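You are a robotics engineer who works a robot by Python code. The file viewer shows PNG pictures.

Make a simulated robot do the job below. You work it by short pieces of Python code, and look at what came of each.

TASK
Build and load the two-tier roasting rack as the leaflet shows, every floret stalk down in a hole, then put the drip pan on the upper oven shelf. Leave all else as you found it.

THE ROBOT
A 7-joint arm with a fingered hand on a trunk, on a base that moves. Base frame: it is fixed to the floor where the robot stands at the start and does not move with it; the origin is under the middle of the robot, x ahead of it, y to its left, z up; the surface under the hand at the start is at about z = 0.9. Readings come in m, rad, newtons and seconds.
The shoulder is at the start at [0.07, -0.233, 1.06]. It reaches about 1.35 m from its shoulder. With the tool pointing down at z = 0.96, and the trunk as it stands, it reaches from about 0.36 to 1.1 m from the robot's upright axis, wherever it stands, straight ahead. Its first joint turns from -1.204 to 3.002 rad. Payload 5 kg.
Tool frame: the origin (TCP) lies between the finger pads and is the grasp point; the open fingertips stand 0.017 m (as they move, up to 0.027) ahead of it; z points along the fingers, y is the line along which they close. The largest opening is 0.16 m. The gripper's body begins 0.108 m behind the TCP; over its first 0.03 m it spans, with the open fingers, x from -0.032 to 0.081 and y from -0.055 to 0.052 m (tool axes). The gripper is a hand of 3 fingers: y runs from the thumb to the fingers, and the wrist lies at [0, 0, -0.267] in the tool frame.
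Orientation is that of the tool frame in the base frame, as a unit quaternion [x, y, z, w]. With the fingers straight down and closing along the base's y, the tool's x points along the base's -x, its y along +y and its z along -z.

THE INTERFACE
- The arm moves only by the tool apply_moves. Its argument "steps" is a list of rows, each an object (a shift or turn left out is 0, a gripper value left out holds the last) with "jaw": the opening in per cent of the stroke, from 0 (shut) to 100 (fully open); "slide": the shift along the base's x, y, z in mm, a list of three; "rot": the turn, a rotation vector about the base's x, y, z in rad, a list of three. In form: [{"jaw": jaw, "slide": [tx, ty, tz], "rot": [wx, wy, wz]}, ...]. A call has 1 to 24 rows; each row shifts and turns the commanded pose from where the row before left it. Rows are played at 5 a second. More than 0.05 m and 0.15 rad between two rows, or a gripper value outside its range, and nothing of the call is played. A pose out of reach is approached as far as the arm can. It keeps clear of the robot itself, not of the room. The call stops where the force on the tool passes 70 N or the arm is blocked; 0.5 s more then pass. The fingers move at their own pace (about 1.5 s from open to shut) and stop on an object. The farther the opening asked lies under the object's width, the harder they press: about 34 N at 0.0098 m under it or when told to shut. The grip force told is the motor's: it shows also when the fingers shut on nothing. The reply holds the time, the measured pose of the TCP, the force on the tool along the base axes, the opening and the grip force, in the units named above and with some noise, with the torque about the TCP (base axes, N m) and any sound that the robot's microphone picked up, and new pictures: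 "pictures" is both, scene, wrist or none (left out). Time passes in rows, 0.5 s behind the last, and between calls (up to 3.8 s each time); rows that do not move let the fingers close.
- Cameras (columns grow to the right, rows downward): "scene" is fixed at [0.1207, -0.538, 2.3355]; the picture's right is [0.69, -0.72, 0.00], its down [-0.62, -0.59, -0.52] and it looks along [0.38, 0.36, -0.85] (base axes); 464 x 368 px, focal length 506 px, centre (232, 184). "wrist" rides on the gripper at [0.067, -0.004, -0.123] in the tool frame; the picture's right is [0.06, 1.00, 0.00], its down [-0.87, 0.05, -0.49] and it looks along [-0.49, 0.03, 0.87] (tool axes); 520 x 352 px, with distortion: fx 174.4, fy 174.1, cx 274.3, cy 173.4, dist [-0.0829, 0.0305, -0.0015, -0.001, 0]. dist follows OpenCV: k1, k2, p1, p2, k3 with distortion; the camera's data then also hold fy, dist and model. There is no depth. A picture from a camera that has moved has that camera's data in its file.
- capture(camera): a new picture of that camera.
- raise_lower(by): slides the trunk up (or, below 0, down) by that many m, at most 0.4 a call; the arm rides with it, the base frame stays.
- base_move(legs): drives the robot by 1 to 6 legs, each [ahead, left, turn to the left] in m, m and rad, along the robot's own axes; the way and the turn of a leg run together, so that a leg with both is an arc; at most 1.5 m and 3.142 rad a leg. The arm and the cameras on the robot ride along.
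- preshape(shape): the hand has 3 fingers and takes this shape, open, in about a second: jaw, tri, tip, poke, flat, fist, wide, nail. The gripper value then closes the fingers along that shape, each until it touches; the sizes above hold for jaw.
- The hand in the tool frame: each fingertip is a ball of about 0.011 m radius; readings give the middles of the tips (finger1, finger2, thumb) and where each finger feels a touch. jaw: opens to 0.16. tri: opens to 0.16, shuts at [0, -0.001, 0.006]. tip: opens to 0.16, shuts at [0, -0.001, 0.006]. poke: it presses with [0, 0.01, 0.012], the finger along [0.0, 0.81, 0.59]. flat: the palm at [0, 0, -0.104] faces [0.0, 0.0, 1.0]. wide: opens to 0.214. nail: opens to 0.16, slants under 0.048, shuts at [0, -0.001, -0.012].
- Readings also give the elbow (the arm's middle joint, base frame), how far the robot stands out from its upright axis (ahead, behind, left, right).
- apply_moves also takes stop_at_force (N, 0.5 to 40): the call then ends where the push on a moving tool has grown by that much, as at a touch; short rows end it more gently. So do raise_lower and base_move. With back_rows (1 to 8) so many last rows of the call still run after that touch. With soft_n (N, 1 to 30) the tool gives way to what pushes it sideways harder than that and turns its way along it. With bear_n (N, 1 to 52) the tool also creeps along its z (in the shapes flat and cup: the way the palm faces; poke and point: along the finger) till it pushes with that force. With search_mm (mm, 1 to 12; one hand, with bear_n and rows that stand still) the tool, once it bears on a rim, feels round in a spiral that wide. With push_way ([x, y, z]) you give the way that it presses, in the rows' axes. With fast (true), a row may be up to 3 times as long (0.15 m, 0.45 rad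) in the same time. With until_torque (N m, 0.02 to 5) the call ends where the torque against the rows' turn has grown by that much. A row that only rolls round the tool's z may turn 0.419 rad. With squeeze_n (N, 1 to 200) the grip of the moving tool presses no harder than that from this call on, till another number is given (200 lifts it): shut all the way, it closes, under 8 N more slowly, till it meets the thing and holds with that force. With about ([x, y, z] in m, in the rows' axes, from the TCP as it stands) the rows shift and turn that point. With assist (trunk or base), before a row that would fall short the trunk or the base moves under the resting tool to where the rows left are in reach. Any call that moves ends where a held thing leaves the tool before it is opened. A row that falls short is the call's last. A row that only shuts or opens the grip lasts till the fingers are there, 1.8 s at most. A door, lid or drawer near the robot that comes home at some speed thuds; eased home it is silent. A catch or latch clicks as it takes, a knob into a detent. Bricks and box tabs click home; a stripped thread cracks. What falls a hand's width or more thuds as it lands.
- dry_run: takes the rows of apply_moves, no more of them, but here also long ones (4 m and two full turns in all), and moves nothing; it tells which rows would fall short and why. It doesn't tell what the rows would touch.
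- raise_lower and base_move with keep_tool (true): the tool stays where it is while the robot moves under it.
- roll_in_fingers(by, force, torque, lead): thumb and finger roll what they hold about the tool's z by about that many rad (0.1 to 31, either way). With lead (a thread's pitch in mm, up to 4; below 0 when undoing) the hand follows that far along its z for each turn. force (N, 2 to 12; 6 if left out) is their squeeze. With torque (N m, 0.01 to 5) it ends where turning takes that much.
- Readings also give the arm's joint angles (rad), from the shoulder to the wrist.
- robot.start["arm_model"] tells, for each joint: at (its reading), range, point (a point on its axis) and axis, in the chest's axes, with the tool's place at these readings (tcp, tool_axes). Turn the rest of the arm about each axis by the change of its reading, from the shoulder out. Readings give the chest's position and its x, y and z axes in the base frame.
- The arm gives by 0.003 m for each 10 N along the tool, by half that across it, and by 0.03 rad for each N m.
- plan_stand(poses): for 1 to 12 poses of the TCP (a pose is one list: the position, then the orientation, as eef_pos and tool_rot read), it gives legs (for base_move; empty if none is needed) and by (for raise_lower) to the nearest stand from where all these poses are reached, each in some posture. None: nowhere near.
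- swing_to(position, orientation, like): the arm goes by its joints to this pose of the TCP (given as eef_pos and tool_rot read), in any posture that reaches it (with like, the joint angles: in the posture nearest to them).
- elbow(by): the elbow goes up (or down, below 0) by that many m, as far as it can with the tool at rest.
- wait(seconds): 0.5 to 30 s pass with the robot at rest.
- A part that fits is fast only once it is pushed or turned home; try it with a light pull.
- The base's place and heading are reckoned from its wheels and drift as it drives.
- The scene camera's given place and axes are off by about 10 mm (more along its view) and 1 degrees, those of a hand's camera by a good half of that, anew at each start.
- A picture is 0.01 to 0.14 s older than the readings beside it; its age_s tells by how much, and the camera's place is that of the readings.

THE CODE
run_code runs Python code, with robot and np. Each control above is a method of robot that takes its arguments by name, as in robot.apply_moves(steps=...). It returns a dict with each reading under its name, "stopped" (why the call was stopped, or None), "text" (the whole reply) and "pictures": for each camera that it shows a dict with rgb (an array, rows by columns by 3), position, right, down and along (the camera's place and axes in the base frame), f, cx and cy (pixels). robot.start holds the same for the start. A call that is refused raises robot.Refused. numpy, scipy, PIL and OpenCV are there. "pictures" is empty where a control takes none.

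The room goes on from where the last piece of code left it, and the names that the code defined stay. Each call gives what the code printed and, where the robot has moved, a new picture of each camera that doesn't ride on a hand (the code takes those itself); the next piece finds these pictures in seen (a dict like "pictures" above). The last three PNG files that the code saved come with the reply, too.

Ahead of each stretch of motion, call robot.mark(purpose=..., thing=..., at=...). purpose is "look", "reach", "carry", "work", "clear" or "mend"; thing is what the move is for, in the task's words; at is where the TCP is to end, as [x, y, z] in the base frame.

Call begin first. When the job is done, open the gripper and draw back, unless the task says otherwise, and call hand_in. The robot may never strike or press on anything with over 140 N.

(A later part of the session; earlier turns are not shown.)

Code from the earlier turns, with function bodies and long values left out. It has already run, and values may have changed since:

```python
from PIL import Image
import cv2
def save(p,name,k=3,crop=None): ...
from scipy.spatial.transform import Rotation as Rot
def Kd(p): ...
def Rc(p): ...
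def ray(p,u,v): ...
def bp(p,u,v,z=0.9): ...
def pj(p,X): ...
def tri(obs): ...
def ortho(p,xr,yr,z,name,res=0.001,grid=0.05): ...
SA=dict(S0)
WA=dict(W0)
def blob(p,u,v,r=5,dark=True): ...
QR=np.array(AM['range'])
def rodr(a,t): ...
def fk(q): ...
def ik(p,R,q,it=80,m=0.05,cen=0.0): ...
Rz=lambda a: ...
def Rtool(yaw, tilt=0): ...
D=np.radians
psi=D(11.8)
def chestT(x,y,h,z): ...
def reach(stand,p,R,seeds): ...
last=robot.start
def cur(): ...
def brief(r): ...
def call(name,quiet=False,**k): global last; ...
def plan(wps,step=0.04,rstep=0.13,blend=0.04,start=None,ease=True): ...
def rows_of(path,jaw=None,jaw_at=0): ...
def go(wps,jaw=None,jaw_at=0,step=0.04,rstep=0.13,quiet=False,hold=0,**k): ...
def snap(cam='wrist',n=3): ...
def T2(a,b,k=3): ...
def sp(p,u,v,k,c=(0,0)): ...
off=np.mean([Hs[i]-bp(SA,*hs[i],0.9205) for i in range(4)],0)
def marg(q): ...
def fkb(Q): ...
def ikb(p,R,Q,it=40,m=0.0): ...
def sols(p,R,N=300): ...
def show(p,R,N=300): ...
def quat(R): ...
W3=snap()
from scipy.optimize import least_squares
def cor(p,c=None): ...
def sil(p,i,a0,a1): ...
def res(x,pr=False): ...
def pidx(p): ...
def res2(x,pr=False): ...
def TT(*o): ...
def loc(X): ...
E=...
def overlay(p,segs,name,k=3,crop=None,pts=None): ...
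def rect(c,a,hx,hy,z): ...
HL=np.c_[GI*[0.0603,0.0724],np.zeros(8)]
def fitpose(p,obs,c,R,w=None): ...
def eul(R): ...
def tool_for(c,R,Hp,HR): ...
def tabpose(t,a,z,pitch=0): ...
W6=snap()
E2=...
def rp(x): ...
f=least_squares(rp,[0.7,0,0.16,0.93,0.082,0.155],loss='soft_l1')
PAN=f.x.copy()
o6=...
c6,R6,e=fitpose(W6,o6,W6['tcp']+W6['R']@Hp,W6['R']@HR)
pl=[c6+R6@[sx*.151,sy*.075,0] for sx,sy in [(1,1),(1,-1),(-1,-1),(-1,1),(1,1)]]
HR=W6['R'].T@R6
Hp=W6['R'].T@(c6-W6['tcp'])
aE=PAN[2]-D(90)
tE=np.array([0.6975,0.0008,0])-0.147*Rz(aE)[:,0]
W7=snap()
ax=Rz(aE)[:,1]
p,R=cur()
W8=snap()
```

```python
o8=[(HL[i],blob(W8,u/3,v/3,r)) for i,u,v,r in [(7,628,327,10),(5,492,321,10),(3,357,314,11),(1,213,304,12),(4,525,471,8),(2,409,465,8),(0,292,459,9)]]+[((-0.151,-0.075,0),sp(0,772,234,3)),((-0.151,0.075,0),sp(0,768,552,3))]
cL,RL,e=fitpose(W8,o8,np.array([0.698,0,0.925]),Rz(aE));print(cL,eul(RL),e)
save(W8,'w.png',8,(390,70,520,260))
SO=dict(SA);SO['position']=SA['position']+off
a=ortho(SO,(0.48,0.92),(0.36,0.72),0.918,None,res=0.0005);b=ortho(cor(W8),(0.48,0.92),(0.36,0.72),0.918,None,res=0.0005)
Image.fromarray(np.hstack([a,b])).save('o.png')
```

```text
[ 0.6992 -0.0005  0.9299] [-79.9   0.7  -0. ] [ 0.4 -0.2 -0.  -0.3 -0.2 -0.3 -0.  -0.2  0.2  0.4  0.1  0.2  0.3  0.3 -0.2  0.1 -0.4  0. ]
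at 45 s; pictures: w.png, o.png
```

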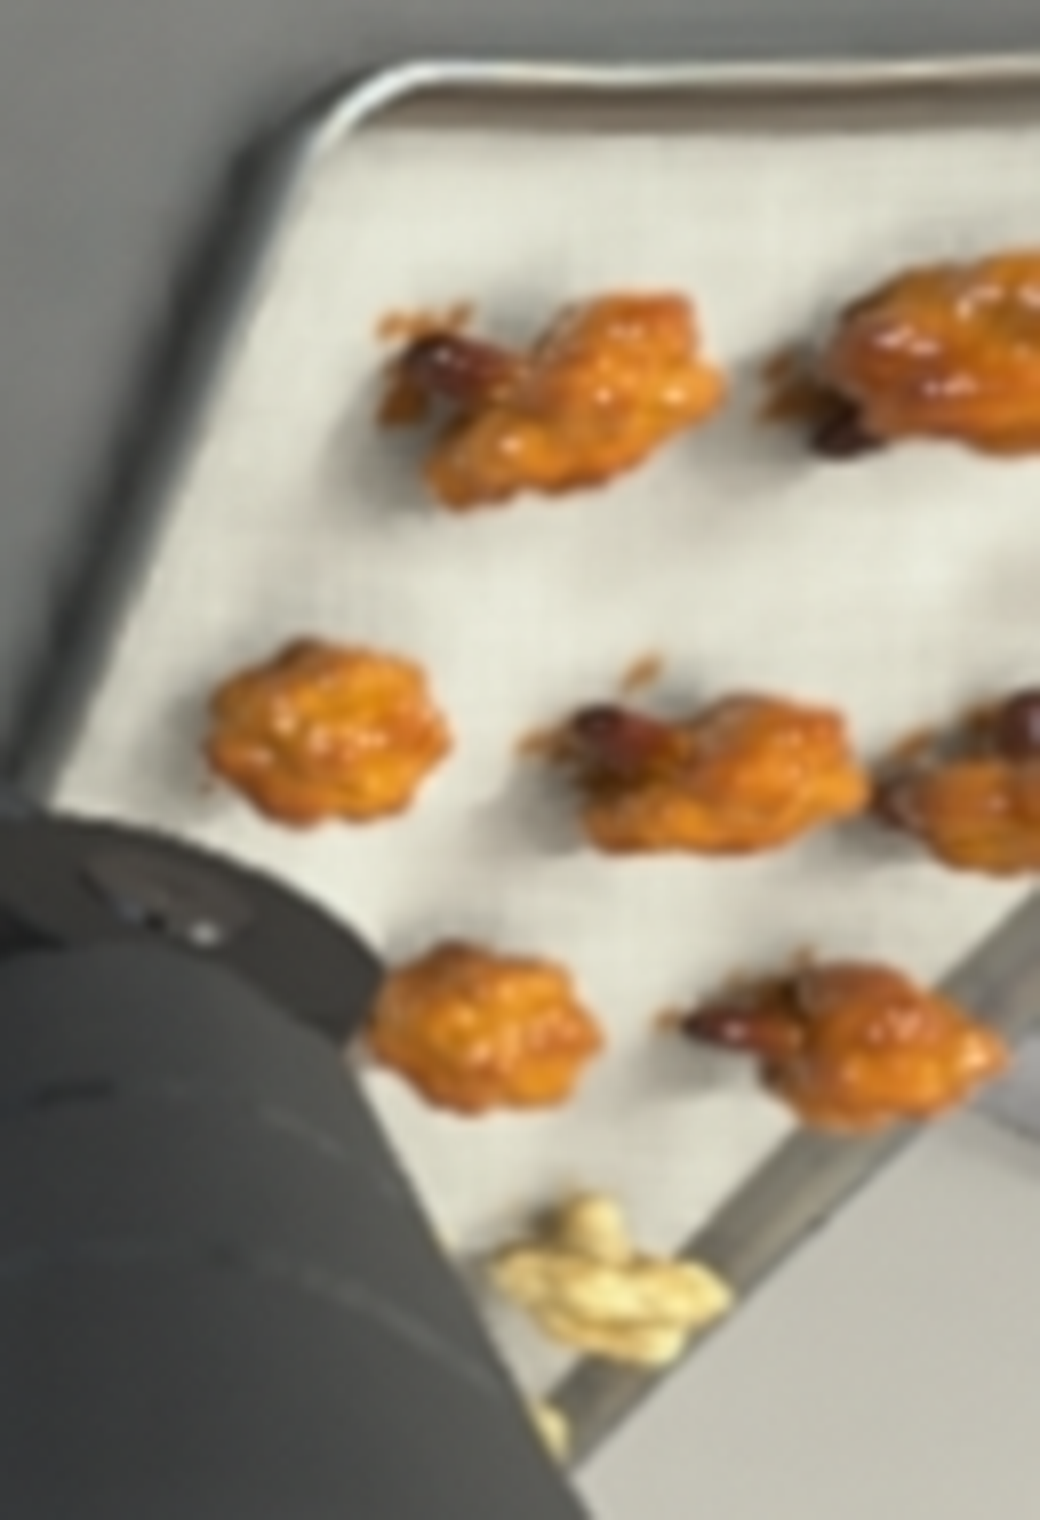

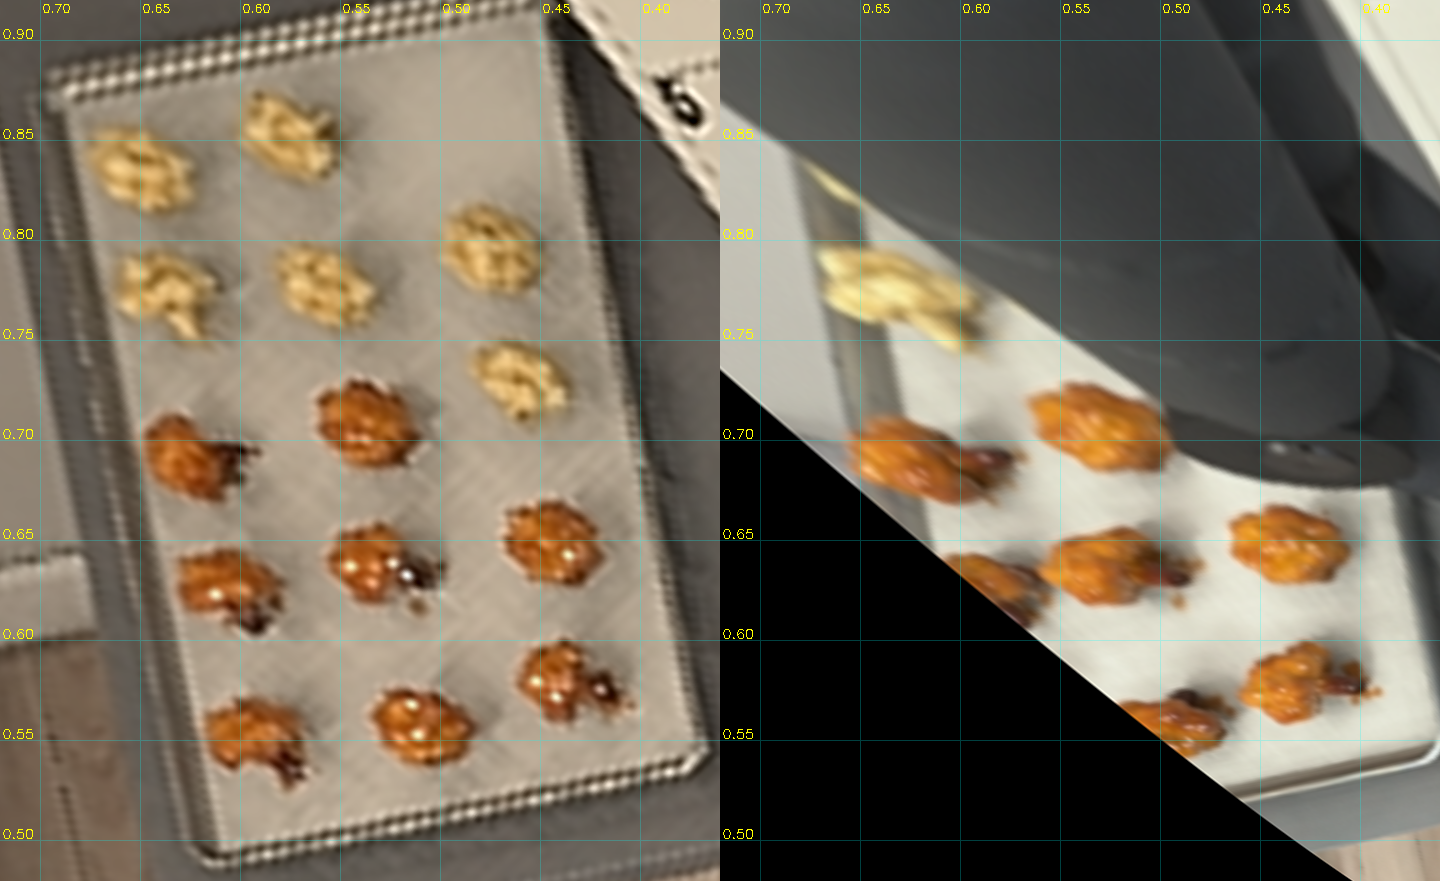

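```python
FL={'r1':(0.578,0.44,-90),'r2':(0.556,0.505,0),'r3':(0.553,0.59,-150),'r4':(0.648,0.44,80),'r5':(0.637,0.53,-95),'r6':(0.627,0.60,180),'r7':(0.707,0.535,70),'r8':(0.69,0.62,-75),
'p1':(0.73,0.455,90),'p2':(0.795,0.47,45),'p3':(0.777,0.555,20),'p4':(0.775,0.635,180),'p5':(0.835,0.645,0),'p6':(0.852,0.575,-30)}
def ikm(P,R,Q,it=40,m=0.0):
    Q=Q.copy();lo=QR[:,0]+m;hi=QR[:,1]-m
    for k in range(it+1):
        Pp,Rr,pts,axs=fkb(Q)
        e=np.c_[P-Pp,0.3*Rot.from_matrix(R@Rr.transpose(0,2,1)).as_rotvec()]
        if k==it:break
        J=np.concatenate([np.cross(axs,Pp[:,None]-pts),0.3*axs],2).transpose(0,2,1)
        free=np.ones_like(Q)
        for _ in range(2):
            Jf=J*free[:,None,:]
            dq=np.einsum('nji,nj->ni',Jf,np.linalg.solve(Jf@Jf.transpose(0,2,1)+1e-4*np.eye(6),e[...,None])[...,0])
            free=free*~(((Q<=lo+1e-6)&(dq<0))|((Q>=hi-1e-6)&(dq>0)))
        dq*=np.minimum(1,0.4/(np.abs(dq).max(1)+1e-9))[:,None]
        Q=np.clip(Q+dq,lo,hi)
    return Q,np.linalg.norm(e,axis=1)
def feas(stand,poses,m=0.1):
    c,Rb=chestT(*stand);P=np.array([Rb.T@(np.array(p)-c) for p,R in poses]);R=np.array([Rb.T@R for p,R in poses])
    ok=np.zeros(len(P),bool);QQ=np.zeros((len(P),7))
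    for q7 in (0,2,-2):
        Q,e=ikm(P,R,np.tile([2,0.4,-2.1,1.6,-1,0.2,q7],(len(P),1)).astype(float),30,m)
        n=(e<2e-3)&~ok;QQ[n]=Q[n];ok|=n
    return ok,QQ
picks=[((x,y,0.92),Rtool(D(a+180),-D(30))) for x,y,a in FL.values()]
places=[((0.70,y,0.95),Rtool(D(a),D(30))) for y in(-0.09,0.09) for a in range(-180,180,45)]
others=[((1.02,-0.13,0.97),Rtool(psi)),((0.86,-0.14,0.97),Rtool(psi)),((1.1,0.0,0.92),Rtool(psi)),((1.03,0.3,0.92),Rtool(psi))]
out=[]
for z in (1.25,1.39,1.53):
  for h in (0,20,40):
    for sx,sy in [(-0.05,0.2),(0.05,0.2),(-0.05,0.35),(0.05,0.35),(0.15,0.35),(0,0.5),(0.1,0.5),(0.05,0.05),(0.15,0.1)]:
        b=np.array([sx,sy,0])-Rz(D(h))@[0.07,-0.233,0]
        if b[0]>0.582-0.209*b[1]-0.33: continue
        ok,_=feas((b[0],b[1],D(h),z),picks+places+others)
        s=''.join('#' if o else '.' for o in ok);out.append((ok[:14].sum()+0.3*ok[14:30].sum(),z,h,(sx,sy),np.round(b[:2],2),s[:14],s[14:22],s[22:30],s[30:]))
for o in sorted(out,key=lambda o:-o[0])[:30]:print(*o[1:])
```

```text
1.53 0 (0.05, 0.35) [-0.02  0.58] ############## .####### #.###### .#.#
1.53 0 (0.15, 0.35) [0.08 0.58] ############## .####### #.###### ##.#
1.53 20 (0.05, 0.35) [-0.1   0.55] ############## .####### #.###### .#.#
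1.53 20 (0.15, 0.35) [0.   0.55] ############## .####### #.###### ##.#
1.53 20 (0.15, 0.1) [0.  0.3] ############## #.###### ##.##### ####
1.53 40 (0.05, 0.35) [-0.15  0.48] ############## .####### #.###### .#.#
1.53 0 (0.1, 0.5) [0.03 0.73] ############## .######. .####### .#.#
1.53 20 (0.1, 0.5) [-0.05  0.7 ] ############## .######. .####### .#.#
1.53 40 (0.15, 0.35) [-0.05  0.48] ############## .####### #..##### ##.#
1.53 40 (0.15, 0.1) [-0.05  0.23] ############## #..##### ##.##### ####
1.53 40 (0.1, 0.5) [-0.1   0.63] #########.#### ######## .####### .#.#
1.39 0 (0.05, 0.35) [-0.02  0.58] ############## ..#####. ..###### .#.#
1.53 20 (-0.05, 0.2) [-0.2  0.4] ###########.## .####### #.###### .#..
1.53 20 (0.05, 0.2) [-0.1  0.4] ###########.## #.###### #.###### .#..
1.53 40 (-0.05, 0.2) [-0.25  0.33] ###########.## .####### #.###### .#..
1.53 40 (0.05, 0.2) [-0.15  0.33] ###########.## #.###### #.###### .#.#
1.53 40 (-0.05, 0.35) [-0.25  0.48] ###########.## .####### .####### ....
1.53 0 (-0.05, 0.35) [-0.12  0.58] ###########.## .######. .####### ....
1.53 20 (-0.05, 0.35) [-0.2   0.55] ###########.## .######. .####### ....
1.39 20 (0.05, 0.35) [-0.1   0.55] ############## ...####. ...##### .#.#
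1.53 20 (0, 0.5) [-0.15  0.7 ] ###########.## .######. .######. ....
1.53 40 (0, 0.5) [-0.2   0.63] ###########.## .#####.. .####### ....
1.39 40 (0.05, 0.35) [-0.15  0.48] .###.######### ######## #.###### .#.#
1.39 0 (-0.05, 0.35) [-0.12  0.58] ###########.## ..#####. ..###### ....
1.39 20 (0.15, 0.1) [0.  0.3] ###.########## ....#### ##.##### ####
1.53 0 (0, 0.5) [-0.07  0.73] ###########.## .#####.. .######. ....
1.53 0 (0.05, 0.2) [-0.02  0.43] #######.###.## #.###### #.###### .#..
1.53 20 (0.05, 0.05) [-0.1   0.25] #######.###.## #.###### ##.##### ##..
1.53 40 (0.05, 0.05) [-0.15  0.18] #######.###.## #.###### ##.##### ##..
1.39 20 (0.05, 0.2) [-0.1  0.4] ###########.## ...##### ...##### .#.#
at 45 s; pictures: none, as the robot has not moved
```

```python
picks=[((x,y,0.92),Rtool(D(a+180+da),-D(33))) for da in(-15,15) for x,y,a in FL.values()]
out=[]
for h in (10,20,30):
    for sx,sy in [(0.15,0.1),(0.15,0.18),(0.15,0.25),(0.2,0.18),(0.2,0.25),(0.1,0.25),(0.2,0.32),(0.12,0.32)]:
        b=np.array([sx,sy,0])-Rz(D(h))@[0.07,-0.233,0]
        if b[0]>0.582-0.209*b[1]-0.33: continue
        ok,_=feas((b[0],b[1],D(h),1.51),picks+places+others,0.17)
        s=''.join('#' if o else '.' for o in ok);out.append((ok[:28].sum()+0.5*ok[28:].sum(),h,(sx,sy),np.round(b[:2],2),s[:14],s[14:28],s[28:36],s[36:44],s[44:]))
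for o in sorted(out,key=lambda o:-o[0])[:16]:print(*o[1:])
```

```text
10 (0.2, 0.32) [0.09 0.54] #.############ ..############ ...##### #..##### ####
20 (0.15, 0.1) [0.  0.3] #######.###### ####.##.###.## #..##### ##..#### ####
20 (0.2, 0.18) [0.05 0.38] #.#####.###### #######.###### ...##### #...#### ####
10 (0.15, 0.25) [0.04 0.47] #.#####.###### .######.###### ...##### #..##### ####
20 (0.2, 0.25) [0.05 0.45] #.############ ..#####.###### ...##### #..##### ####
10 (0.2, 0.18) [0.09 0.4 ] #.#####.###### ####.##.###### ...##### #...#### ####
10 (0.1, 0.25) [-0.01  0.47] #.#####.###### .##########.## ..###### #..##### .#.#
10 (0.12, 0.32) [0.01 0.54] #.#####.###### .###.######### ..###### #..##### .#.#
10 (0.15, 0.18) [0.04 0.4 ] #.#####.###### ####.##.###.## ...##### #..##### ####
10 (0.2, 0.25) [0.09 0.47] #.#####.###### ..#####.###### ...##### #..##### ####
20 (0.15, 0.18) [0.   0.38] #.#####.###### .######.###.## ...##### #..##### ####
20 (0.15, 0.25) [0.   0.45] #.#####.###### .###.##.###### ...##### #..##### ####
20 (0.2, 0.32) [0.05 0.52] #.############ ..##.##.###### ...##### ...##### ####
30 (0.2, 0.18) [0.02 0.35] #.#####.###### ..#####.###### ...##### #...#### ####
30 (0.2, 0.32) [0.02 0.49] #.#####.###### ..##.##.###### #.###### ...##### ####
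30 (0.15, 0.18) [-0.03  0.35] #.#####.###### .###.##.###.## ...##### #..##### ####
at 45 s; pictures: none, as the robot has not moved
```

```python
robot.mark(purpose='reach',thing='glazed floret',at=[0.58,0.44,0.92])
call('raise_lower',by=0.125,keep_tool=True)
r=call('base_move',legs=[[-0.025,0.44,float(D(12))]],keep_tool=True)
print(r['robot x, y, heading'],r['chest position'],r['chest axes'])
S2=snap('scene',5);print({k:v for k,v in S2.items() if k in('position','right','along')})
W9=snap();save(W9,'w.png',2);save(S2,'s.png',3)
```

```text
t 47.4 pos [0.6593, 0.1684, 1.0409] F [0.5, 0.7, 0.3] M [-0.02, 0.02, -0.01] open 0.06 grip 0.0 q [ 1.79 -0.   -2.09  1.73 -1.02  0.13  1.54] stopped None
t 56.9 pos [0.66, 0.1637, 1.0407] F [0.1, 0.2, 0.9] M [-0.03, -0.02, 0.0] open 0.06 grip 0.1 q [ 2.    0.92 -2.45  1.98 -0.98  0.03  0.98] stopped None
[-0.0748, 0.434, 0.204] [-0.0635, 0.4238, 1.5161] [[0.9782, 0.2076, -0.004], [-0.2076, 0.9782, 0.0052], [0.005, -0.0043, 1.0]]
{'position': array([ 0.1207, -0.538 ,  2.3355]), 'right': array([ 0.691 , -0.7229,  0.    ]), 'along': array([ 0.3794,  0.3627, -0.8512])}
at 57 s; pictures: scene, w.png, s.png
```

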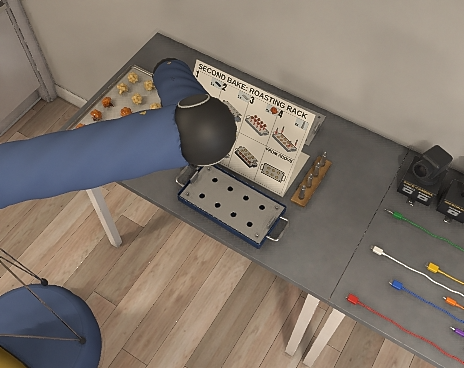

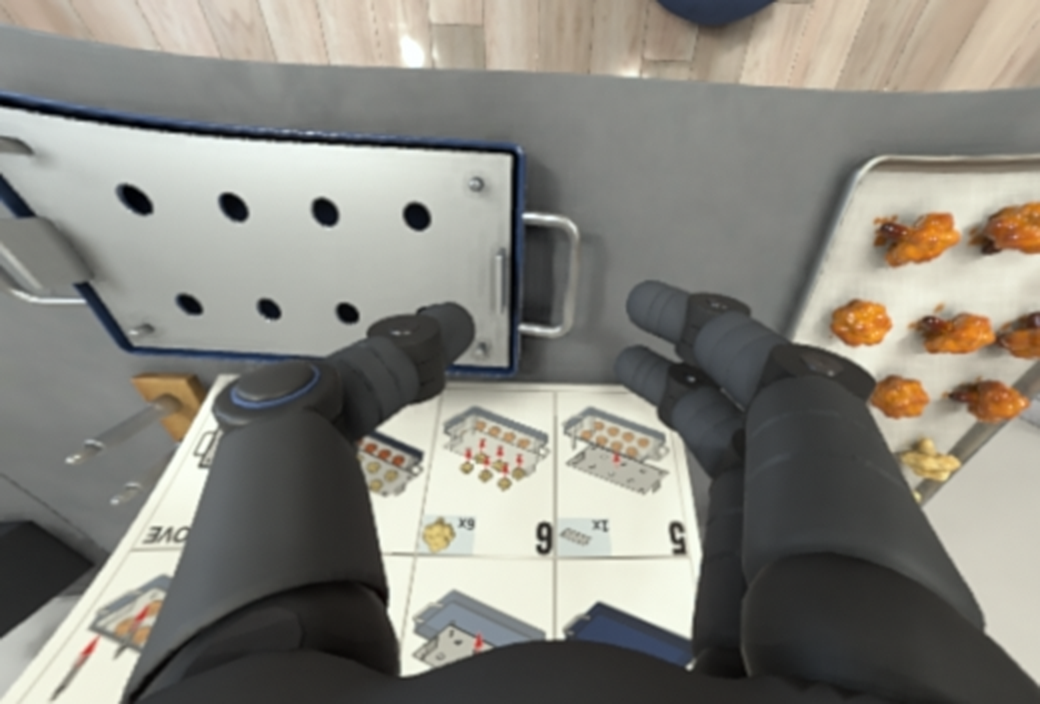

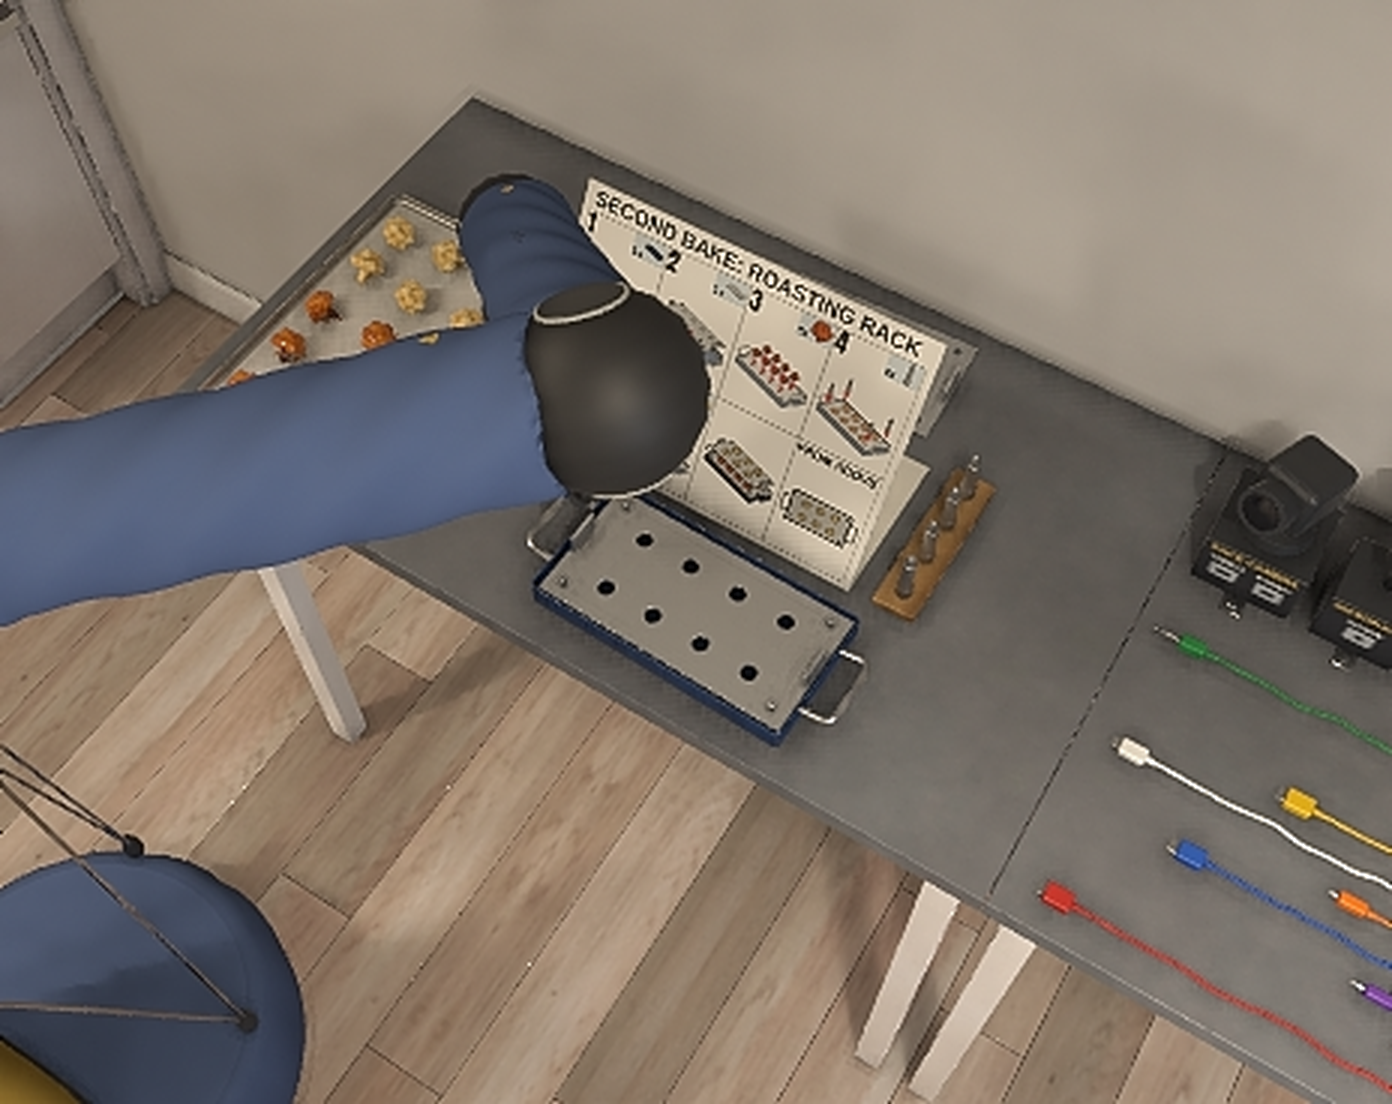

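```python
def refit_plate(p,c,R,H,idx,zfix=None):
    pc=cor(p);obs=[]
    for i in idx:
        uv=pj(pc,c+R@H[i])[0];d=np.linalg.norm(c+R@H[i]-pc['position'])
        obs.append((H[i],blob(p,*uv,int(174*0.0085/d*1.5+3))))
    return obs
o9=refit_plate(W9,cL,RL,HL,[0,1,2,3,4,5,7])
def fitflat(pobs,c,a,zfix=None):
    def r(x):
        z=x[3] if zfix is None else zfix
        return np.r_[np.concatenate([pj(cor(p),np.array([x[0],x[1],z])+Rz(x[2])@np.array(X))[0]-uv for p,obs in pobs for X,uv in obs]),(x[3]-c[2])*1]
    f=least_squares(r,[c[0],c[1],a,c[2]],x_scale=0.001,loss='soft_l1')
    return np.array([f.x[0],f.x[1],f.x[3] if zfix is None else zfix]),f.x[2],np.round(f.fun,1)
print(fitflat([(W8,o8[:7])],cL,aE))
cL,aL,e=fitflat([(W9,o9)],cL,aE);print(cL,np.degrees(aL),e);RL=Rz(aL)
r=call('preshape',shape='tip');print(r['fingertips'])
go([([0.60,0.40,1.02],Rtool(D(50),-D(10)))],jaw=42)
print(last['fingertips'])
W10=snap();save(W10,'w.png',3)
```

```text
(array([ 0.7003, -0.0024,  0.9271]), np.float64(-1.3975416530443454), array([ 0. ,  0.1,  0. , -0. , -0. , -0.1,  0. ,  0. ,  0. , -0. , -0. , -0.1, -0. ,  0.1, -0. ]))
[ 0.6985 -0.0081  0.9277] -80.13884321922468 [ 0.1  0.2 -0.2 -0.   0.1  0.1  0.1  0.1 -0.5 -0.5  0.2  0.   0.2  0.1 -0. ]
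t 57.8 pos [0.6599, 0.164, 1.0409] F [0.6, 0.1, 0.4] M [-0.04, -0.02, 0.02] open 0.16 grip 0.0 q [ 2.    0.92 -2.45  1.98 -0.98  0.03  0.99] stopped None
[[0.0154, 0.0901, 0.0072], [-0.0149, 0.0895, 0.0072], [0.0001, -0.0894, 0.006]]
t 59.9 pos [0.5983, 0.3983, 1.0206] F [-0.1, 0.3, 1.1] M [0.04, 0.0, 0.03] open 0.0672 grip 0.0 q [ 1.78  0.5  -2.18  1.93 -1.17  0.1   0.71] stopped None
  > joints allow a turn about the tool's z of: [2.269, -3.665]
[[0.0151, 0.0446, 0.0064], [-0.0152, 0.043, 0.0062], [-0.0002, -0.0461, 0.0048]]
at 60 s; pictures: scene, w.png
```

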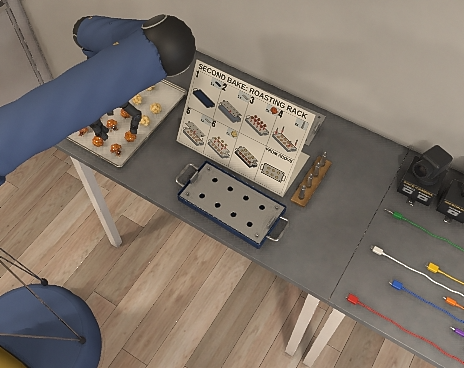

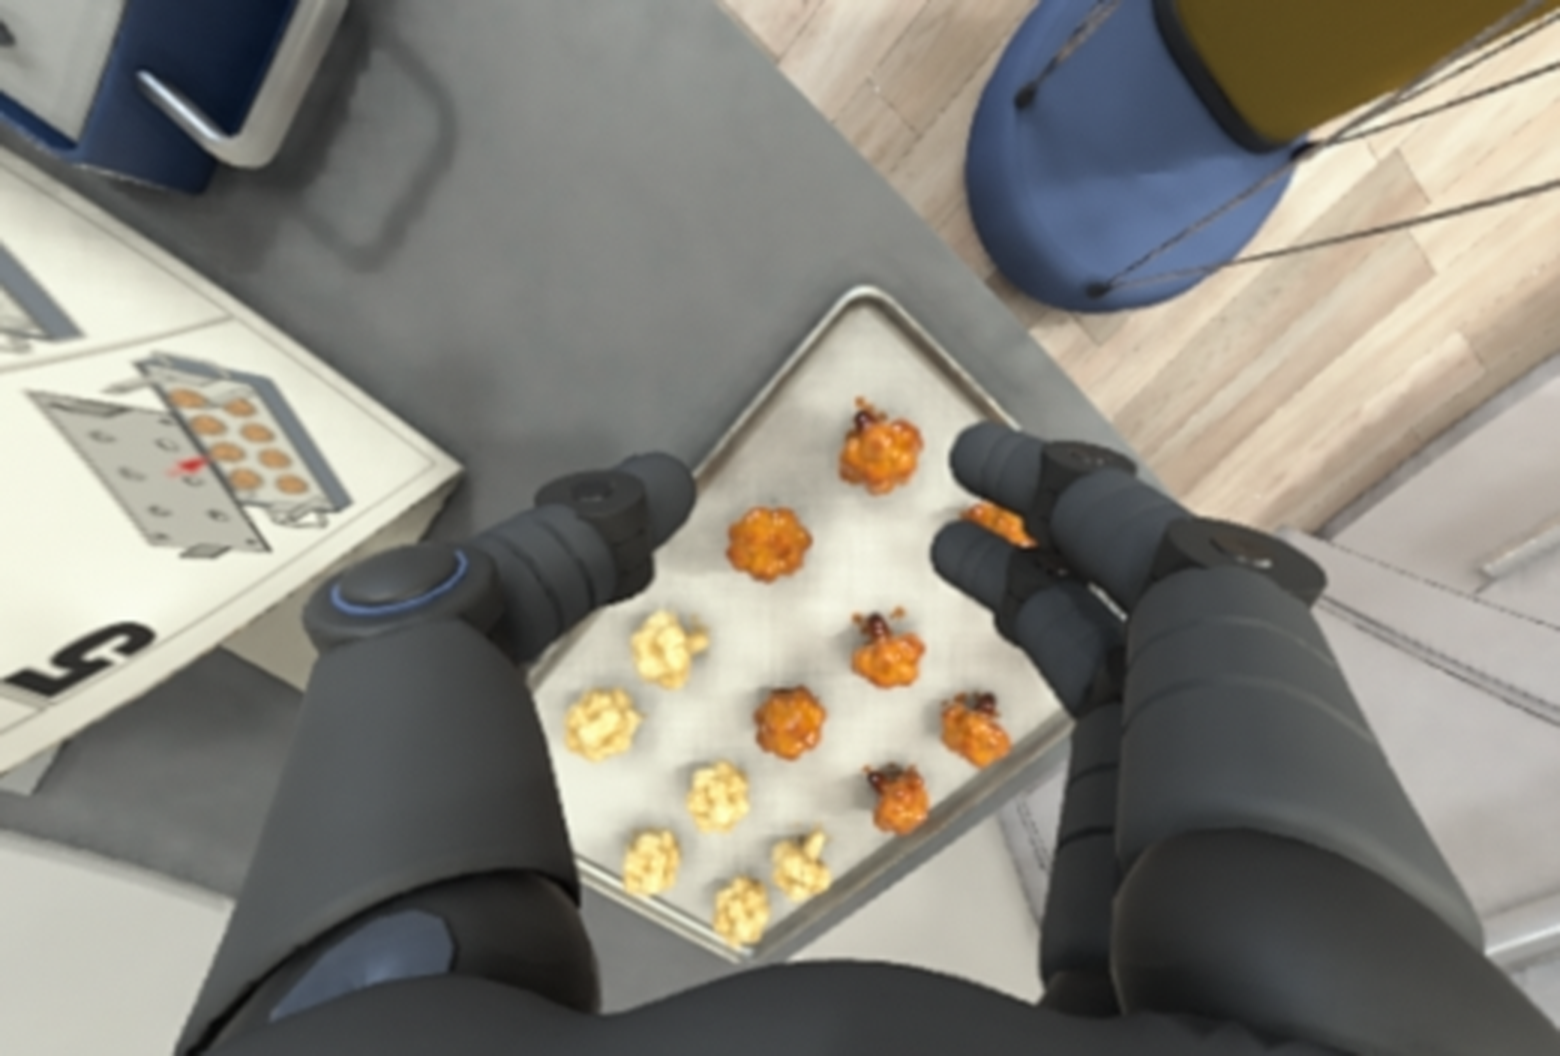

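```python
def crop_at(p,X,half=0.04,size=360,segs=(),pts=None):
    # virtual pinhole view looking at X, image-up as in the source picture
    pc=cor(p) if 'dist' in p else p
    o=np.array(pc['position']);z=np.array(X)-o;d=np.linalg.norm(z);z/=d
    x=np.array(pc['right'])-z*(np.array(pc['right'])@z);x/=np.linalg.norm(x);y=np.cross(z,x)
    g=(np.arange(size)+0.5)/size*2*half-half;gx,gy=np.meshgrid(g,g)
    P=np.array(X)+gx.reshape(-1,1)*x+gy.reshape(-1,1)*y
    uv=pj(pc,P).astype('float32')
    im=cv2.remap(np.clip(np.asarray(p['rgb']),0,255).astype('uint8'),uv[:,0].reshape(size,size),uv[:,1].reshape(size,size),cv2.INTER_CUBIC)
    V={'rgb':im,'position':o,'right':x,'down':y,'along':z,'f':d*size/2/half,'cx':size/2-0.5,'cy':size/2-0.5}
    return V
def sheet(ims,name,cols=4):
    ims=[np.asarray(i['rgb'] if isinstance(i,dict) else i) for i in ims]
    while len(ims)%cols: ims.append(np.zeros_like(ims[0]))
    Image.fromarray(np.vstack([np.hstack(ims[i:i+cols]) for i in range(0,len(ims),cols)])).save(name)
CC={}
for n,a,b in [('r1',(924,238),(880,453)),('r4',(862,323),(769,543)),('r5',(960,333),(889,660)),('r7',(901,396),(790,723)),('r8',(996,401),(902,802)),('p4',(930,464),(800,871))]:
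    X,e=TT((W9,2)+a,(W10,3)+b);CC[n]=X;print(n,X,e)
sheet([crop_at(p,CC[n]) for p in (W9,W10) for n in ('r1','r5','r8','p4')],'c.png')
```

```text
r1 [0.5771 0.4172 0.9279] [array([-0.5,  1. ]), array([ 0.7, -0.7])]
r4 [0.6445 0.4226 0.9248] [array([-0.1,  0.3]), array([ 0.3, -0.3])]
r5 [0.6338 0.51   0.9259] [array([-0.3,  1. ]), array([ 0.7, -0.8])]
r7 [0.7002 0.5119 0.9258] [array([0. , 0.7]), array([ 0.5, -0.7])]
r8 [0.6834 0.597  0.9281] [array([0. , 0.3]), array([ 0.2, -0.3])]
p4 [0.7688 0.6101 0.9269] [array([0.1, 0.2]), array([ 0.1, -0.2])]
at 60 s; pictures: c.png
```

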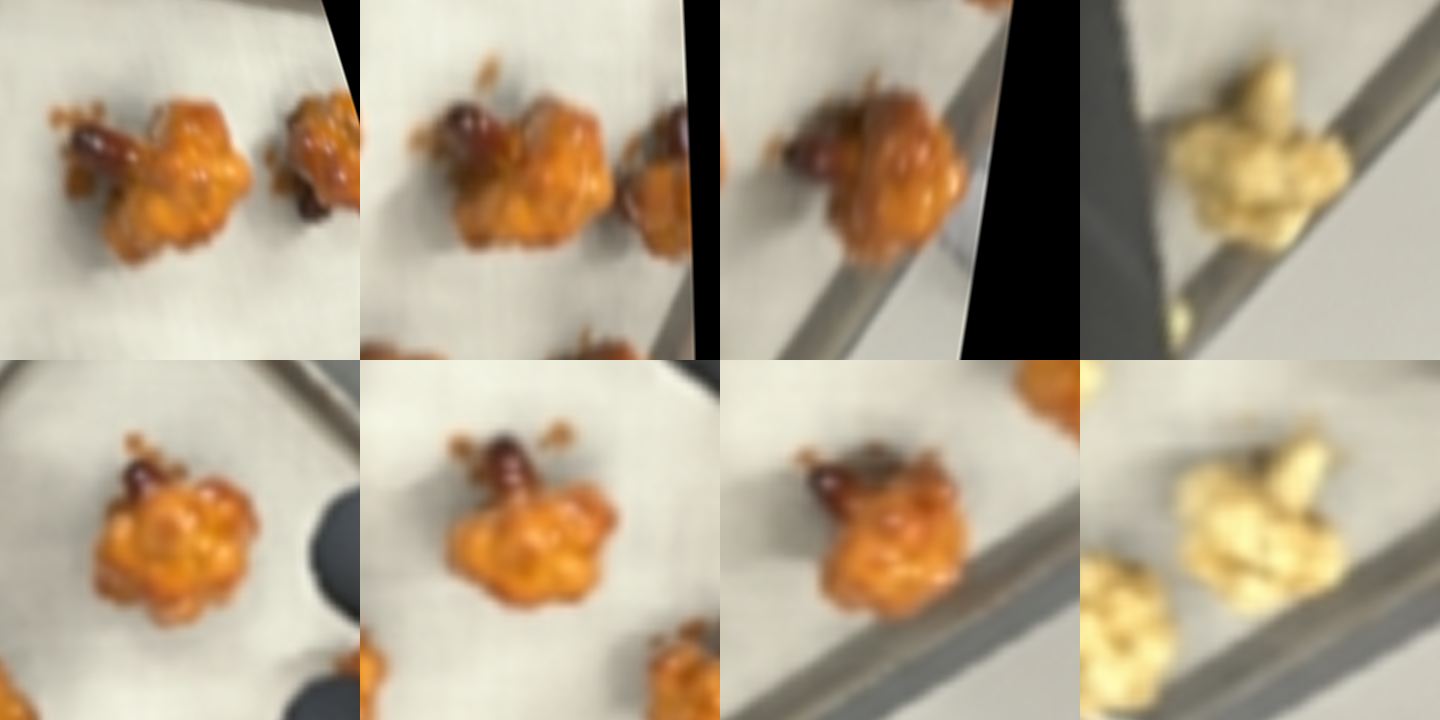

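```python
VV=[[crop_at(p,CC[n]) for n in ('r1','r5','r8','p4')] for p in (W9,W10)]
def tv(k,a,b): return tri([(VV[0][k],a[0]-360*k,a[1]),(VV[1][k],b[0]-360*k,b[1]-360)])
print('drips',tv(1,(488,72),(560,435)),tv(1,(422,145),(460,448)),tv(0,(58,115),(133,442)))
for k,n,a,b,ca,cb in [(0,'r1',(88,140),(140,476),(182,182),(176,550)),(1,'r5',(464,120),(506,452),(542,185),(531,545)),(2,'r8',(800,155),(826,483),(900,178),(897,548)),(3,'p4',(1276,75),(1310,450),(1260,178),(1258,540))]:
    t,e=tv(k,a,b);c,e2=tv(k,ca,cb);d=t-c
    print(n,'tip',t,'cap',c,'len',np.linalg.norm(d),'az',np.degrees(np.arctan2(d[1],d[0])),'from vertical',np.degrees(np.arccos(-d[2]/np.linalg.norm(d))),np.round(e[0]),np.round(e2[0]))
```

```text
drips (array([0.6196, 0.5013, 0.9055]), [array([-0.6,  2.2]), array([ 1.6, -1.5])]) (array([0.6396, 0.4891, 0.9085]), [array([-0.1,  0.7]), array([ 0.5, -0.5])]) (array([0.5724, 0.3964, 0.9064]), [array([-0.7,  3. ]), array([ 2.1, -1.9])])
r1 tip [0.5756 0.4032 0.9109] cap [0.5782 0.4186 0.9277] len 0.02297085470130204 az -99.79010001647367 from vertical 42.846670625526535 [-1.  3.] [-1.  4.]
r5 tip [0.6308 0.4947 0.9111] cap [0.6348 0.5081 0.9286] len 0.022467059960792318 az -106.69882851474325 from vertical 38.788452050983956 [-0.  2.] [-0.  2.]
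r8 tip [0.6945 0.5874 0.9106] cap [0.6843 0.5989 0.9276] len 0.022881336073587093 az -48.49412945247261 from vertical 41.96285246346324 [-1.  5.] [-1.  5.]
p4 tip [0.7504 0.6046 0.9135] cap [0.7684 0.6093 0.9274] len 0.023221040232743156 az -165.2567033096065 from vertical 53.47047391773385 [-0.  2.] [-0.  1.]
at 60 s; pictures: none, as the robot has not moved
```

```python
def intool(p,u,v,x,k=3):
    pc=cor(p);r=p['R'].T@ray(pc,*sp(0,u,v,k));o=p['R'].T@(pc['position']-p['tcp']);return o+r*(x-o[0])/r[0]
for p,nm,L in [(W6,'shut',[(720,497,.011),(540,563,.014),(960,447,.026),(1115,522,.029)]),(W3,'50',[(622,497,.011),(430,572,.014),(1050,453,.026),(1207,543,.029)]),(W10,'67',[(590,492,.011),(400,578,.014),(1087,458,.026),(1245,548,.029)]),(WA,'160',[(445,487,.011),(400,577,.014),(1205,472,.026),(1283,562,.029)])]:
    print(nm,p['tips'][[2,0]].ravel(),*[np.round(intool(p,*l),3) for l in L])
print(cor(W3)['position'],W3['R'].T@(cor(W3)['position']-W3['tcp']))
```

```text
shut [-0.0003 -0.011   0.005   0.0147  0.01    0.0055] [ 0.011 -0.025 -0.013] [ 0.014 -0.052 -0.048] [ 0.026  0.031 -0.01 ] [ 0.029  0.048 -0.049]
50 [-0.0004 -0.0379  0.0051  0.0149  0.0326  0.0059] [ 0.011 -0.046 -0.02 ] [ 0.014 -0.066 -0.056] [ 0.026  0.048 -0.016] [ 0.029  0.056 -0.058]
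67 [-0.0002 -0.0461  0.0048  0.0151  0.0446  0.0064] [ 0.011 -0.053 -0.016] [ 0.014 -0.069 -0.056] [ 0.026  0.061 -0.014] [ 0.029  0.067 -0.057]
160 [-0.0003 -0.0914  0.0043  0.0141  0.0897  0.0068] [ 0.011 -0.091 -0.014] [ 0.014 -0.073 -0.053] [ 0.026  0.089 -0.013] [ 0.029  0.071 -0.058]
[ 0.8358 -0.3565  1.1145] [ 0.0655 -0.0052 -0.1231]
at 60 s; pictures: none, as the robot has not moved
```

```python
HW=cL+HL@RL.T
sh=[blob(S2,u/3,v/3,5) for u,v in [(786,622),(749,673),(737,594),(700,643),(691,566),(653,616),(644,540),(607,588)]]
print(np.round(pj(SO,HW)-sh,1))
SCAP={'r1':(608,932),'r2':(428,861),'r3':(268,735),'r4':(754,812),'r5':(568,687),'r6':(410,597),'r7':(712,576),'r8':(517,472),'p1':(900,656),'p2':(1007,532),'p3':(820,438),'p4':(677,325),'p5':(778,226),'p6':(938,303)}
SCAP={k:sp(0,u,v,10,(55,55)) for k,(u,v) in SCAP.items()}
WC={'r1':(880,455),'r4':(769,543),'r5':(889,660),'r6':(977,735),'r7':(790,723),'r8':(902,802),'p1':(661,649),'p2':(601,723),'p3':(718,796),'p4':(800,871),'p5':(741,910),'p6':(652,862)}
CC={k:bp(cor(W10),*sp(0,u,v,3),0.9272) for k,(u,v) in WC.items()}
ob=[(HW[i],sh[i]) for i in range(8)]+[(CC[k],SCAP[k]) for k in CC]
def rs(c): return np.r_[np.concatenate([(pj(cor(S2,c),X)[0]-uv)/0.3 for X,uv in ob]),c[:3]/0.015,c[3:]/0.02]
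f=least_squares(rs,np.zeros(6),x_scale=0.001);SCAL=f.x;print(SCAL,np.round(f.fun[:-6]*0.3,1))
def scn(p): return cor(p,SCAL)
for k in ('r2','r3'): CC[k]=bp(scn(SA),*SCAP[k],0.9272)
for k in sorted(CC):print(k,CC[k])
LF=[bp(scn(SA),283,196.7,0.9),bp(scn(SA),176.2,140.5,0.9),bp(scn(SA),196.5,59.5,1.17),bp(scn(SA),315.5,114.7,1.17)];LF=np.array(LF);print(LF,np.linalg.norm(LF[0]-LF[1]),np.linalg.norm(LF[2]-LF[3]))
TR=np.array([bp(scn(SA),*sp(0,u,v,10,(55,55)),0.923) for u,v in [(75,800),(655,1128),(1325,365),(785,100)]]);print(TR)
def hand_sph(op):
    t=op/2+0.011;S=[]
    for x,s in [(0.015,1),(-0.015,1),(0,-1)]:
        ch=[(t,0.0057,0.011),(t+0.013*(1 if op<0.1 else 0.3),-0.015,0.0125),(min(0.073,0.05+0.45*(t-0.011)),-0.055,0.016),(0.04,-0.11,0.018)]
        for a,b in zip(ch[:-1],ch[1:]):
            for f_ in (0,.33,.66): c=np.array(a)*(1-f_)+np.array(b)*f_;S.append([x,s*c[0]-0.0005,c[1],c[2]])
    S+=[[0.06,0,-0.135,0.028],[0,0.025,-0.14,0.036],[0,-0.025,-0.14,0.036],[0,0,-0.2,0.05],[0,0,-0.267,0.06]]
    return np.array(S)
def leaf_d(P):
    e1=LF[1]-LF[0];l1=np.linalg.norm(e1);e1=e1/l1;e2=LF[3]-LF[0];e2=e2-e1*(e2@e1);l2=np.linalg.norm(e2);e2=e2/l2
    d=P-LF[0];c=np.clip(d@e1,0,l1)[:,None]*e1+np.clip(d@e2,0,l2)[:,None]*e2
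    return np.linalg.norm(d-c,axis=1)
def seg_d(P,a,b):
    t=np.clip((P-a)@(b-a)/((b-a)@(b-a)),0,1);return np.linalg.norm(P-a-t[:,None]*(b-a),axis=1)
def clear(p,R,op,others,floor,rim=True):
    S=hand_sph(op);P=p+S[:,:3]@R.T;r=S[:,3]
    o={'floor':(P[:,2]-r).min()-floor,'leaf':(leaf_d(P)-r).min()}
    o['nb']=min([(np.linalg.norm(P-c,axis=1)-r).min()-0.019 for c in others]+[1])
    if rim:o['rim']=min((seg_d(P,TR[i],TR[(i+1)%4])-r).min()-0.002 for i in range(4))
    return {k:round(v*1000) for k,v in o.items()}
GP=np.array([0,0.001,0.0057])
def axis(az,t=42): return np.array([np.sin(D(t))*np.cos(D(az)),np.sin(D(t))*np.sin(D(az)),-np.cos(D(t))])
def pickpose(c,az,dy=0,beta=22,t=42):
    R=Rtool(D(az+180+dy),-D(beta));return c+0.0015*axis(az,t)-R@GP,R
left=set(CC)
for dy in(-25,-12,0,12,25): print(dy,clear(*pickpose(CC['r1'],-100,dy),0.052,[CC[k] for k in left if k!='r1'],0.906))
```

```text
[[1.6 1.8]
 [1.6 1.7]
 [1.7 2. ]
 [1.7 1.9]
 [1.7 2.1]
 [1.8 2. ]
 [1.9 2.2]
 [1.9 2.2]]
[ 0.0216 -0.0076  0.0096  0.0156  0.0021 -0.003 ] [ 0.1 -0.1  0.1  0.1  0.1 -0.1 -0.   0.1 -0.  -0.  -0.   0.1  0.  -0.1 -0.1  0.2  0.4 -0.1 -0.2 -0.1  0.  -0.1  0.3 -0.3 -0.3 -0.1  0.  -0.1  0.4
 -0.2 -0.5  0.1 -0.   0.4  0.1 -0.2  0.1  0.4 -0.4  0.2]
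p1 [0.725  0.4352 0.9272]
p2 [0.7849 0.451  0.9272]
p3 [0.7679 0.5296 0.9272]
p4 [0.769  0.6101 0.9272]
p5 [0.824  0.6177 0.9272]
p6 [0.8394 0.5486 0.9272]
r1 [0.5789 0.4183 0.9272]
r2 [0.5542 0.4861 0.9272]
r3 [0.5498 0.5686 0.9272]
r4 [0.6443 0.4221 0.9272]
r5 [0.6352 0.5097 0.9272]
r6 [0.6236 0.5812 0.9272]
r7 [0.7009 0.5116 0.9272]
r8 [0.6845 0.5983 0.9272]
[[ 0.8367 -0.1075  0.9   ]
 [ 0.7513  0.3076  0.9   ]
 [ 0.8939  0.328   1.17  ]
 [ 0.9789 -0.0802  1.17  ]] 0.4237997871989732 0.41702042287988744
[[0.4879 0.5979 0.923 ]
 [0.5389 0.3491 0.923 ]
 [0.9201 0.4267 0.923 ]
 [0.8704 0.6693 0.923 ]]
-25 {'floor': 3, 'leaf': 145, 'nb': -5, 'rim': 7}
-12 {'floor': 3, 'leaf': 150, 'nb': -3, 'rim': 5}
0 {'floor': 3, 'leaf': 156, 'nb': -8, 'rim': 4}
12 {'floor': 3, 'leaf': 164, 'nb': -9, 'rim': 2}
25 {'floor': 3, 'leaf': 172, 'nb': -4, 'rim': -1}
at 60 s; pictures: none, as the robot has not moved
```

```python
SH=np.array([0.012,0.0035,0.007,0.0115,-0.002,0.0225,0.0052])  # ring radius, ring axial, lobe r, dome r, dome axial, tip axial, stalk r
def fl_sph(c,a,sh=None):
    sh=SH if sh is None else sh
    e1=np.cross(a,[0.3,0.9,0.1]);e1/=np.linalg.norm(e1);e2=np.cross(a,e1);t=np.arange(16)*np.pi/8
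    ring=c+sh[1]*a+sh[0]*(np.cos(t)[:,None]*e1+np.sin(t)[:,None]*e2)
    ring2=c+(sh[4]-0.002)*a+0.006*(np.cos(t[::2])[:,None]*e1+np.sin(t[::2])[:,None]*e2)
    st=c+np.linspace(0.008,sh[5],7)[:,None]*a
    return np.r_[ring,ring2,st],np.r_[np.full(16,sh[2]),np.full(8,sh[3]-0.003),np.full(7,sh[6])]
NS=64;HF=0.036
gg=(np.arange(NS)+0.5)/NS*2*HF-HF;GX,GY=np.meshgrid(gg,gg)
def view(p,c,kind,others=(),fing=True):
    V=crop_at(p,c,HF,NS);im=V['rgb'].astype(float)
    s=(im[...,0]-im[...,2])/(im[...,0]+im[...,2]+12)
    g=im.mean(2)
    if 'dist' in p: lo,hi=((0.12,0.32) if kind=='r' else (0.10,0.2))
    else: lo,hi=((0.2,0.45) if kind=='r' else (0.17,0.28))
    m=np.clip((s-lo)/(hi-lo),0,1);w=np.ones_like(m)
    if fing and 'dist' in p:
        f=((s<0.0)&(g<105))|(g<3);f=cv2.dilate(cv2.morphologyEx(f.astype('uint8'),cv2.MORPH_OPEN,np.ones((3,3))),np.ones((3,3)));w[f>0]=0
    d=np.linalg.norm(c-V['position'])
    for o in others:
        uv=(pj(V,o)[0]-V['cx'])*2*HF/NS;w[np.hypot(GX-uv[0],GY-uv[1])<0.025*d/np.linalg.norm(o-V['position'])]=0
    V.update(m=m,w=w,d=d,blur=max(0.0007,0.45*d/p['f']));return V
def render(V,c,a,sh=None):
    P,r=fl_sph(c,a,sh);cc=(P-V['position'])@Rc(V).T;k=V['d']/cc[:,2]
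    sd=(np.hypot(GX[...,None]-cc[:,0]*k,GY[...,None]-cc[:,1]*k)-r*k).min(2)
    return 1/(1+np.exp(np.clip(sd/V['blur'],-30,30)))
def fitfl(Vs,c0,az0,t0=42,sz=0.002,st=4,wts=None):
    wts=wts or [1]*len(Vs)
    def r(x):
        a=axis(x[3],x[4])
        return np.concatenate([(wt*V['w']*(render(V,x[:3],a)-V['m'])).ravel() for V,wt in zip(Vs,wts)]+[[(x[2]-0.9268)/sz*2,(x[4]-t0)/st*2]])
    f=least_squares(r,np.r_[c0,az0,t0],x_scale=[1e-3]*3+[5,5],diff_step=None,max_nfev=25);return f.x,f.cost
def outline(V,c,a,size=240):
    im=cv2.resize(V['rgb'],(size,size),interpolation=cv2.INTER_CUBIC);m=cv2.resize(render(V,c,a),(size,size),interpolation=cv2.INTER_CUBIC)
    cs,_=cv2.findContours((m>0.5).astype('uint8'),cv2.RETR_EXTERNAL,cv2.CHAIN_APPROX_NONE);cv2.drawContours(im,cs,-1,(0,255,0),1)
    t=(pj(V,c+a*SH[5])[0]+0.5)*size/NS;cv2.circle(im,(int(t[0]),int(t[1])),3,(0,0,255),-1)
    return im
ks=['r1','r5','r8','p4'];A0=[-100,-107,-48,-165]
VS=[[view(p,CC[k],k[0],[CC[j] for j in CC if j!=k]) for p in (W9,W10)] for k in ks]
def r(x):
    return np.concatenate([(V['w']*(render(V,x[7+5*i:10+5*i],axis(*x[10+5*i:12+5*i]),x[:7])-V['m'])).ravel() for i in range(4) for V in VS[i]]+[[(x[1]-0.0035)*1e4]])
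f=least_squares(r,np.r_[SH,np.concatenate([np.r_[CC[k],a,42] for k,a in zip(ks,A0)])],x_scale=[1e-3]*7+([1e-3]*3+[5,5])*4,max_nfev=15)
SH=f.x[:7];print(SH,f.x[7:].reshape(4,5))
sheet([outline(VS[i][j],f.x[7+5*i:10+5*i],axis(*f.x[10+5*i:12+5*i]),300) for j in(0,1) for i in range(4)],'c.png')
```

```text
[ 0.0102  0.0035  0.0094  0.0107 -0.0034  0.0207  0.007 ] [[   0.579     0.421     0.9247 -103.4258   47.454 ]
 [   0.6361    0.513     0.9245  -97.8345   51.0589]
 [   0.6848    0.6024    0.9256  -29.6163   31.1738]
 [   0.7699    0.6091    0.9269 -158.9      59.3079]]
at 60 s; pictures: c.png
```

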